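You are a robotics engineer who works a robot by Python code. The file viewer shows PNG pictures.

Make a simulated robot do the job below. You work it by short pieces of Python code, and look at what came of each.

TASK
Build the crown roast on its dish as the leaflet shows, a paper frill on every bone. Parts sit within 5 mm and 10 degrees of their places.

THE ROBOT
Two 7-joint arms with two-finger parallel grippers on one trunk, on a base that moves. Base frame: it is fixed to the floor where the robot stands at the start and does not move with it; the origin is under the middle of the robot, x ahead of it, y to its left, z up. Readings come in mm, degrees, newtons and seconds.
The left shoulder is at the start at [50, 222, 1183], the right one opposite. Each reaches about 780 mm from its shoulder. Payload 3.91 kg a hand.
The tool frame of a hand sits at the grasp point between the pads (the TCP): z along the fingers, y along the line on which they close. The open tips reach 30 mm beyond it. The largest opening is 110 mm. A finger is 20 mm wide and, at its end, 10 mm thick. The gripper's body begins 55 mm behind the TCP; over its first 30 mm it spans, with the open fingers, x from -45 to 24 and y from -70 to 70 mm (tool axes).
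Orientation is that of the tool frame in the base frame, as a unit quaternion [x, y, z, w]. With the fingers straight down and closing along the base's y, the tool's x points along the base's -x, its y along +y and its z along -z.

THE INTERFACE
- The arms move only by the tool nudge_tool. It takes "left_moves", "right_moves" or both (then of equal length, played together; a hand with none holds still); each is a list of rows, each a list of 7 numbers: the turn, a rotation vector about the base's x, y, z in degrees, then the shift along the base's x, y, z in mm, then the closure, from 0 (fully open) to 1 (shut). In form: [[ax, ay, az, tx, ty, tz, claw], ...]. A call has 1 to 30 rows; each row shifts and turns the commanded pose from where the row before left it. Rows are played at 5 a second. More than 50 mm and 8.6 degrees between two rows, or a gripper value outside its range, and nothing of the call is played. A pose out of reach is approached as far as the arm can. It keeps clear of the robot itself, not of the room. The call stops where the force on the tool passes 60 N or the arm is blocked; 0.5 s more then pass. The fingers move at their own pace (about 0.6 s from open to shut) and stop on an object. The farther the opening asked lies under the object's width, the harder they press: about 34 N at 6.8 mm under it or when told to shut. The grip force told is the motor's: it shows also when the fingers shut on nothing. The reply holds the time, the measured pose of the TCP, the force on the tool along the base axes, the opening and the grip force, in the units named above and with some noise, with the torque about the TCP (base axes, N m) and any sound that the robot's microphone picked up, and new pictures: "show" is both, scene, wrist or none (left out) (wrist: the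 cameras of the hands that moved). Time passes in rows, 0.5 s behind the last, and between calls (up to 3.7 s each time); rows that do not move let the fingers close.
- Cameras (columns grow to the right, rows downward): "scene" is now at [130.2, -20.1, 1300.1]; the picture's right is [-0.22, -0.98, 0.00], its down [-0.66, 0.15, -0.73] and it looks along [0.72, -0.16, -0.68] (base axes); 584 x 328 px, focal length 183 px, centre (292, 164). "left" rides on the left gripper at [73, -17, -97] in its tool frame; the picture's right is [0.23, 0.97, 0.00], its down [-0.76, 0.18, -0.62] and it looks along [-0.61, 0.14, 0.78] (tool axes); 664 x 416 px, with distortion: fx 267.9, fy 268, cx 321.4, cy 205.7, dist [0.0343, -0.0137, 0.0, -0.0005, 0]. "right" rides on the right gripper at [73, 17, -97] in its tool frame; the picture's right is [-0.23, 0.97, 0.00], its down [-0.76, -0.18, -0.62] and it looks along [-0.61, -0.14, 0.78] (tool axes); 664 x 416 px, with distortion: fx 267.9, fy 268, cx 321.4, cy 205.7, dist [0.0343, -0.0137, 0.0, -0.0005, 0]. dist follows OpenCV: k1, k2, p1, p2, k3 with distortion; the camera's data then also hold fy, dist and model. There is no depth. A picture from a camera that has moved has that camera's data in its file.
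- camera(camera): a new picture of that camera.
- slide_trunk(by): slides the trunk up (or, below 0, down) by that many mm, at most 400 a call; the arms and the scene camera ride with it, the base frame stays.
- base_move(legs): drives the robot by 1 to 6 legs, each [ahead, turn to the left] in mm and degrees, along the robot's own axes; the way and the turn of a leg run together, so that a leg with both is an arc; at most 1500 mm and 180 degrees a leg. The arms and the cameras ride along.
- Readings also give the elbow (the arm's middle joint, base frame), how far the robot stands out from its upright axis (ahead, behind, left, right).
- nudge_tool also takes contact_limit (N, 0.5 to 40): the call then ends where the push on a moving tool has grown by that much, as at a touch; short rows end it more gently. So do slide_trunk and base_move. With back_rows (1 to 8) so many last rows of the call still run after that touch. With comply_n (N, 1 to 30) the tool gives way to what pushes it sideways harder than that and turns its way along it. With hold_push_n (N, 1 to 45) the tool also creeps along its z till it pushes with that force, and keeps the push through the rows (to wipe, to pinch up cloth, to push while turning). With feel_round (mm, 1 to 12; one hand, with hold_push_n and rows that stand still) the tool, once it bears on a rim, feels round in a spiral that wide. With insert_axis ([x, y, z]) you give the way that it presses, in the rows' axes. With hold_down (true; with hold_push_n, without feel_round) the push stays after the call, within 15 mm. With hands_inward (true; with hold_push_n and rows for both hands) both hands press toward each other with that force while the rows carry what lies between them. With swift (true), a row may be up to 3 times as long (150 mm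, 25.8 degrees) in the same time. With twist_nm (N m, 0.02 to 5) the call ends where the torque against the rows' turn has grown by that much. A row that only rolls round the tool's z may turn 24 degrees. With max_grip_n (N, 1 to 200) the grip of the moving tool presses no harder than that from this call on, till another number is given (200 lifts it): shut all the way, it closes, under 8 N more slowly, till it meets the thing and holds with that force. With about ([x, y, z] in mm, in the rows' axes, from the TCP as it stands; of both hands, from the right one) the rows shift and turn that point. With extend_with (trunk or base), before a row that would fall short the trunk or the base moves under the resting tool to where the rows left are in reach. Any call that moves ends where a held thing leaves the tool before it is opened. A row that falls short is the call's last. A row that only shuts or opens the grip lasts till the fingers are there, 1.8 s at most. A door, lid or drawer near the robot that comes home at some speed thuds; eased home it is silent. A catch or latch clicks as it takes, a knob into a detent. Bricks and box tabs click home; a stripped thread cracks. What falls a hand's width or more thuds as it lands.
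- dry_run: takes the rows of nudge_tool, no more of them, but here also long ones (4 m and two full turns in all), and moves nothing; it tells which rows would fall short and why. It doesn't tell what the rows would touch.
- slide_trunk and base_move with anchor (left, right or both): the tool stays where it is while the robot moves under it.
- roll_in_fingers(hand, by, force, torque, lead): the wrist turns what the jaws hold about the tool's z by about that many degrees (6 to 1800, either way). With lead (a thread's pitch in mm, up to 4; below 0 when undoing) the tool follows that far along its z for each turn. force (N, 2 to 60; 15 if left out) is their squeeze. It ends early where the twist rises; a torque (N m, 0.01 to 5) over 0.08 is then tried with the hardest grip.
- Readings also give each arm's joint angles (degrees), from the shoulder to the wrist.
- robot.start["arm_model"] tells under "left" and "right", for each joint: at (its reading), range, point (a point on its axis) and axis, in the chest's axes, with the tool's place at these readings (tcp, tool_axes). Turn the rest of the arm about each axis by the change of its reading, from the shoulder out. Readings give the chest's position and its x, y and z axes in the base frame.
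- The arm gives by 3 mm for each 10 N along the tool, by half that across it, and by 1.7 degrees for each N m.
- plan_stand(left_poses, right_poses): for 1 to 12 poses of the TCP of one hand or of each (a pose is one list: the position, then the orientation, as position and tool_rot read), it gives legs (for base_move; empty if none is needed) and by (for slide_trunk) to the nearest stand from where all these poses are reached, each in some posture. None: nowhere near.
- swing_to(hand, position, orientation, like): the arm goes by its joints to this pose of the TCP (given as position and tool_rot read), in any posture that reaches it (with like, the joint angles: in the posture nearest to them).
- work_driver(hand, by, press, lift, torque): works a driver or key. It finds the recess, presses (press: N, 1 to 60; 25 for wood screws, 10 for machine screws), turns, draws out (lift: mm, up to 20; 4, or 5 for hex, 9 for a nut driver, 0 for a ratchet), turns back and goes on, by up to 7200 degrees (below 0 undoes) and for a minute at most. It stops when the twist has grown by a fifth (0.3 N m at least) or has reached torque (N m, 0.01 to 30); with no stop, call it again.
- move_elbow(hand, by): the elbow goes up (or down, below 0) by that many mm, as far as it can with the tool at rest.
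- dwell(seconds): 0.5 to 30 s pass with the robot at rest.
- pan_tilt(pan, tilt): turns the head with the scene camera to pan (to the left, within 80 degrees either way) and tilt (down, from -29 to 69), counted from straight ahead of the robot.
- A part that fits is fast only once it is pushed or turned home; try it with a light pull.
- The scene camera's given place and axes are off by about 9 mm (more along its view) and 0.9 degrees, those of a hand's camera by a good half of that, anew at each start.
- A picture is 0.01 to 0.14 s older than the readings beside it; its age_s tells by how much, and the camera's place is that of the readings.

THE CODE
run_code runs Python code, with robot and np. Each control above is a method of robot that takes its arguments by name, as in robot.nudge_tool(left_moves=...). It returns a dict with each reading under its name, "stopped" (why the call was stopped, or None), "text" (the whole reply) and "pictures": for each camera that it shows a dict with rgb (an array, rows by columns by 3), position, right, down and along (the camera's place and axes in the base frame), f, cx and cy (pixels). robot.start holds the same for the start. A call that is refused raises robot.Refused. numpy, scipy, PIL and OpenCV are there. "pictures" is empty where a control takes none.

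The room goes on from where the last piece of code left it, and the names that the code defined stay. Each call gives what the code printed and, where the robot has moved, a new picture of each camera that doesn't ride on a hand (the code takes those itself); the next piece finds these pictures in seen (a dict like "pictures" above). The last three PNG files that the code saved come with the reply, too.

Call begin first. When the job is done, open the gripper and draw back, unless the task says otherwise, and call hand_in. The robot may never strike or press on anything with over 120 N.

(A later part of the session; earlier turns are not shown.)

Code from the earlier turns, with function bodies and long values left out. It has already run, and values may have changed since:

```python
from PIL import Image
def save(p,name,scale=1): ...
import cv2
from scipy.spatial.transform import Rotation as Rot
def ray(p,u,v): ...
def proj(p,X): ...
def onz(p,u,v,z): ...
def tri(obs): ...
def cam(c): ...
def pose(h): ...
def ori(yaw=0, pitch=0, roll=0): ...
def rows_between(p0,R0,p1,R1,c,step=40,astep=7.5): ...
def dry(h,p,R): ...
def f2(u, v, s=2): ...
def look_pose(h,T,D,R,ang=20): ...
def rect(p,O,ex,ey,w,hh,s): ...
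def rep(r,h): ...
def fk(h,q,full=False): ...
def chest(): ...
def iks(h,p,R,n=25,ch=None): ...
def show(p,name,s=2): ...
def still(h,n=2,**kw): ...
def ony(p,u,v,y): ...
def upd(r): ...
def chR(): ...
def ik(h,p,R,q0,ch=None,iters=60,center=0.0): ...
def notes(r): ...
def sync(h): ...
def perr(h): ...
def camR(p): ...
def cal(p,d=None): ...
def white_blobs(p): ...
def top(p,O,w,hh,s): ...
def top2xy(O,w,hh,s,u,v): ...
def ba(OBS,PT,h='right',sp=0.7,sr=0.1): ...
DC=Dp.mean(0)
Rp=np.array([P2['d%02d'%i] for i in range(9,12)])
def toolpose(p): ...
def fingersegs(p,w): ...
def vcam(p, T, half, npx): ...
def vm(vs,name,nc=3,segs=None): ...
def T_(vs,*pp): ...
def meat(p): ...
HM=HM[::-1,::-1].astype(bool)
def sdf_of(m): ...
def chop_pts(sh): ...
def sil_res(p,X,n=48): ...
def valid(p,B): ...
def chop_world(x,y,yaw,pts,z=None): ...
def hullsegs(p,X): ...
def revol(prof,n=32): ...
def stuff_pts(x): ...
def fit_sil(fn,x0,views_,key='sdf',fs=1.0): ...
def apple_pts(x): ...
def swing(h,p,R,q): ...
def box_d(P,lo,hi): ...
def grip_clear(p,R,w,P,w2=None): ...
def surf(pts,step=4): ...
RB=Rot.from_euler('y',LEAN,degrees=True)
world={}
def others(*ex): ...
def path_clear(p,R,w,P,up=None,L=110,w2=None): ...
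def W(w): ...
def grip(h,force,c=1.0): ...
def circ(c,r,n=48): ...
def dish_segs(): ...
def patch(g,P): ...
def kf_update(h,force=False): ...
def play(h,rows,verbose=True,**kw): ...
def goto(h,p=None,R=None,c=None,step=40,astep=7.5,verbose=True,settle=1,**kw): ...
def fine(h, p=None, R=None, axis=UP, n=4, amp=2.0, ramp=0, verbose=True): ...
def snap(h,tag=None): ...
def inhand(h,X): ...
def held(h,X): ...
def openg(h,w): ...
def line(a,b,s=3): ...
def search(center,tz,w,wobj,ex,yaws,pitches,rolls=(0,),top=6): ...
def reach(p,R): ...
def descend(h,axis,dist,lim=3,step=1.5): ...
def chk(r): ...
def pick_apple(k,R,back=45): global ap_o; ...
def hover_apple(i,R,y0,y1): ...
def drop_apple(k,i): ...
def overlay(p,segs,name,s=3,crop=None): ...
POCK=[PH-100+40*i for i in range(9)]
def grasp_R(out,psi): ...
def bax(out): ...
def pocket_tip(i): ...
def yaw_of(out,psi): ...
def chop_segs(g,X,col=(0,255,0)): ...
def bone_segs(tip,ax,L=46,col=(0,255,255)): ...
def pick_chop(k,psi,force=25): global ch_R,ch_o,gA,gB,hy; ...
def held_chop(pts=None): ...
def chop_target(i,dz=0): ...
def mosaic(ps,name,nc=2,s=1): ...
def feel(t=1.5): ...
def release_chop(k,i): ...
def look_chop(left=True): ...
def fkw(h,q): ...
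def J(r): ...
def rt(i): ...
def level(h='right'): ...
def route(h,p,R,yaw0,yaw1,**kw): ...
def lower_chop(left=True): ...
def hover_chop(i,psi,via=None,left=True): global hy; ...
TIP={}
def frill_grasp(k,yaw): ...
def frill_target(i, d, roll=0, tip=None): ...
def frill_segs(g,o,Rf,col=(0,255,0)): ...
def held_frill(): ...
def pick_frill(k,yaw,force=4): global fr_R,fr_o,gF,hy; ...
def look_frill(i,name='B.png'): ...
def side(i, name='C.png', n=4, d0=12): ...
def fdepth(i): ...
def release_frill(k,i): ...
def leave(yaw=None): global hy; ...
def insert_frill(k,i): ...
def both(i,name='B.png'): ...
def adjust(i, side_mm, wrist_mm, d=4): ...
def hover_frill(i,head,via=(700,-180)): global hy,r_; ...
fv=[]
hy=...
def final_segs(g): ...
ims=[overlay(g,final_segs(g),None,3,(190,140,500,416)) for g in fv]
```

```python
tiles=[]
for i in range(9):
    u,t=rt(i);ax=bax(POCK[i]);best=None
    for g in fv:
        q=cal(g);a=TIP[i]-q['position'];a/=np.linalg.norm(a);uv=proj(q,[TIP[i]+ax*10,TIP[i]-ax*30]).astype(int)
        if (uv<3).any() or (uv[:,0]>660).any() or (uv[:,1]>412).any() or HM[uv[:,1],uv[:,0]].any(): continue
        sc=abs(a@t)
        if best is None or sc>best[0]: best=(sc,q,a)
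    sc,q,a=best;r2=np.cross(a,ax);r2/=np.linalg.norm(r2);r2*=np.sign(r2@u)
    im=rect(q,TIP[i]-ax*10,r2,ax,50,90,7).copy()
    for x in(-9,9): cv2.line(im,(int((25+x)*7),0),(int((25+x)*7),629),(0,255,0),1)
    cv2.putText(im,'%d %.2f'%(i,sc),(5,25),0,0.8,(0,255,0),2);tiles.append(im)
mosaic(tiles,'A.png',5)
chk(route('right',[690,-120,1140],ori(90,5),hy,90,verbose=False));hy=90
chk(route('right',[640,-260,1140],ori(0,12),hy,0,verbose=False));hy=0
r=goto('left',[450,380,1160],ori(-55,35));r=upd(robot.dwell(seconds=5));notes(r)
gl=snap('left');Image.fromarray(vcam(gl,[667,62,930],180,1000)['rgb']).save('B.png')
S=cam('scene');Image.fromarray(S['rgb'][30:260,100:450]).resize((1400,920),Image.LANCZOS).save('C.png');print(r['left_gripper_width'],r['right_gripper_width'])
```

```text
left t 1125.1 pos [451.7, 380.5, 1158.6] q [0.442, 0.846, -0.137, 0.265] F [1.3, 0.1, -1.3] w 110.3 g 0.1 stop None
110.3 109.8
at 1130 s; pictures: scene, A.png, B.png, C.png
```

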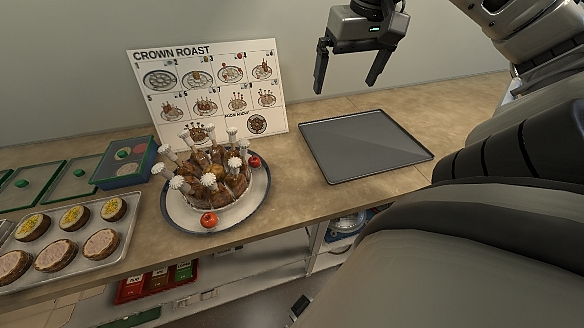

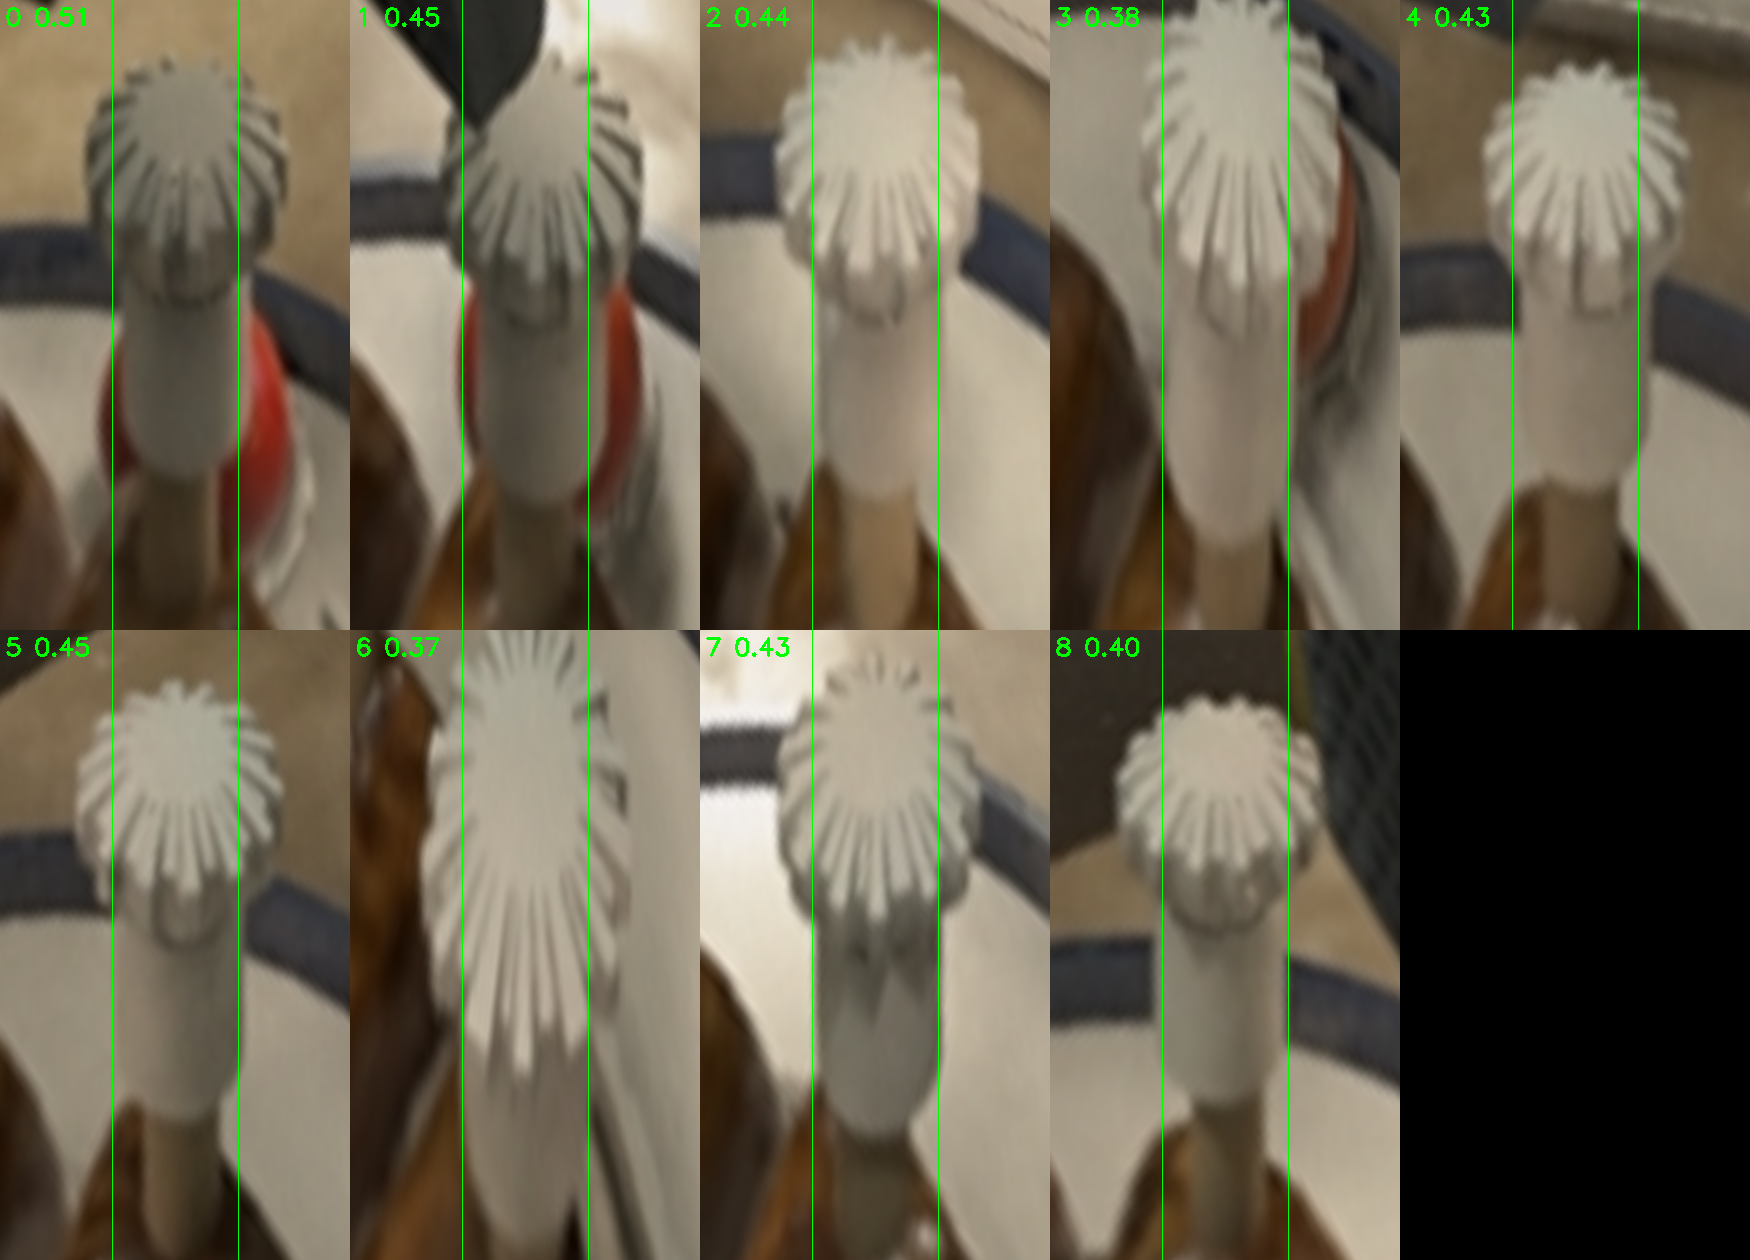

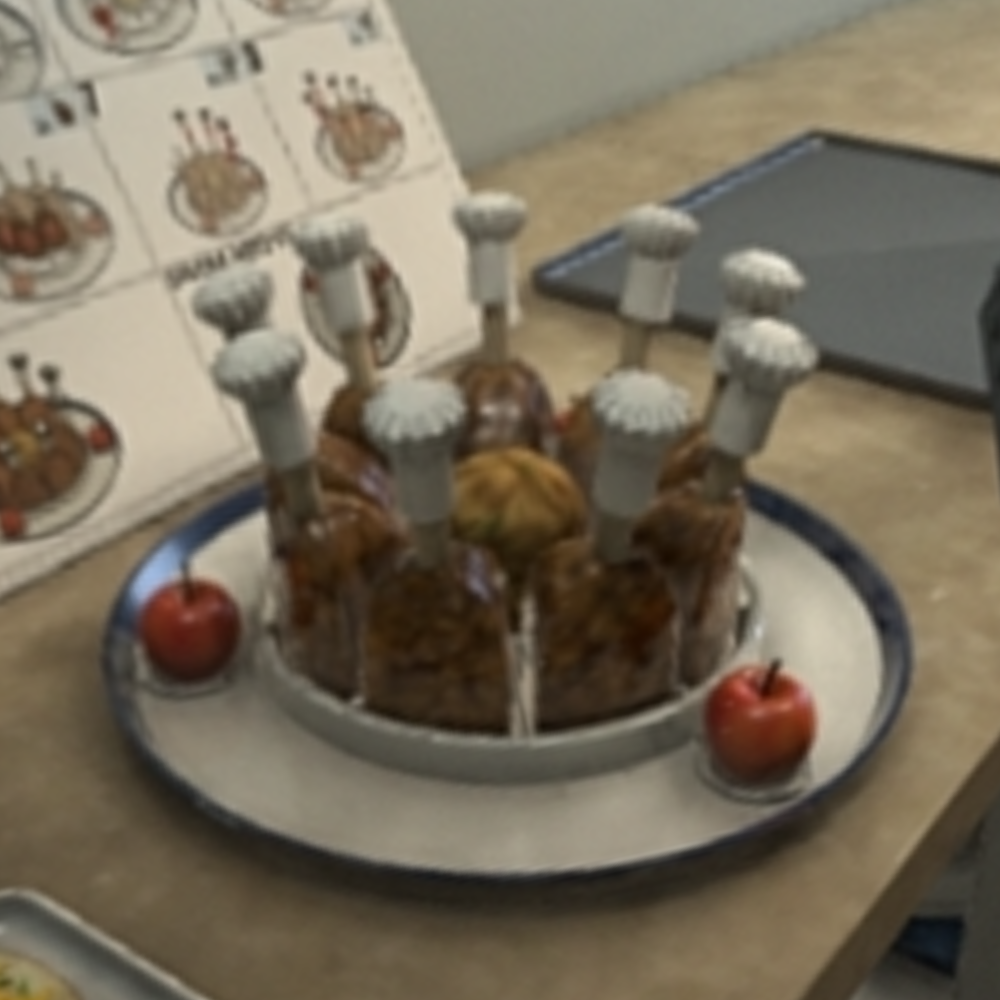

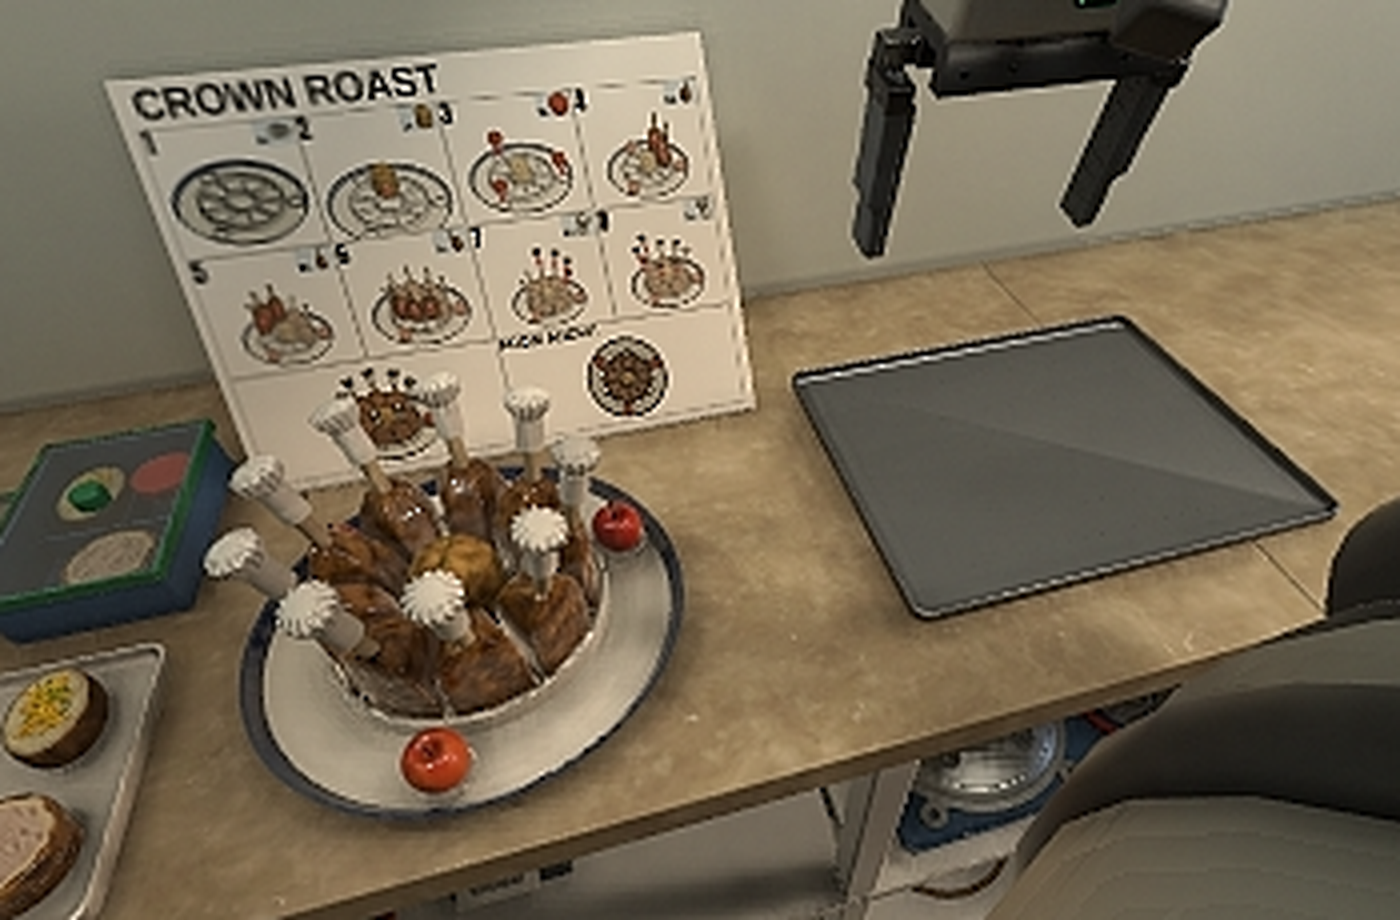

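Request:
hand_in()

```text
Handed in.
```

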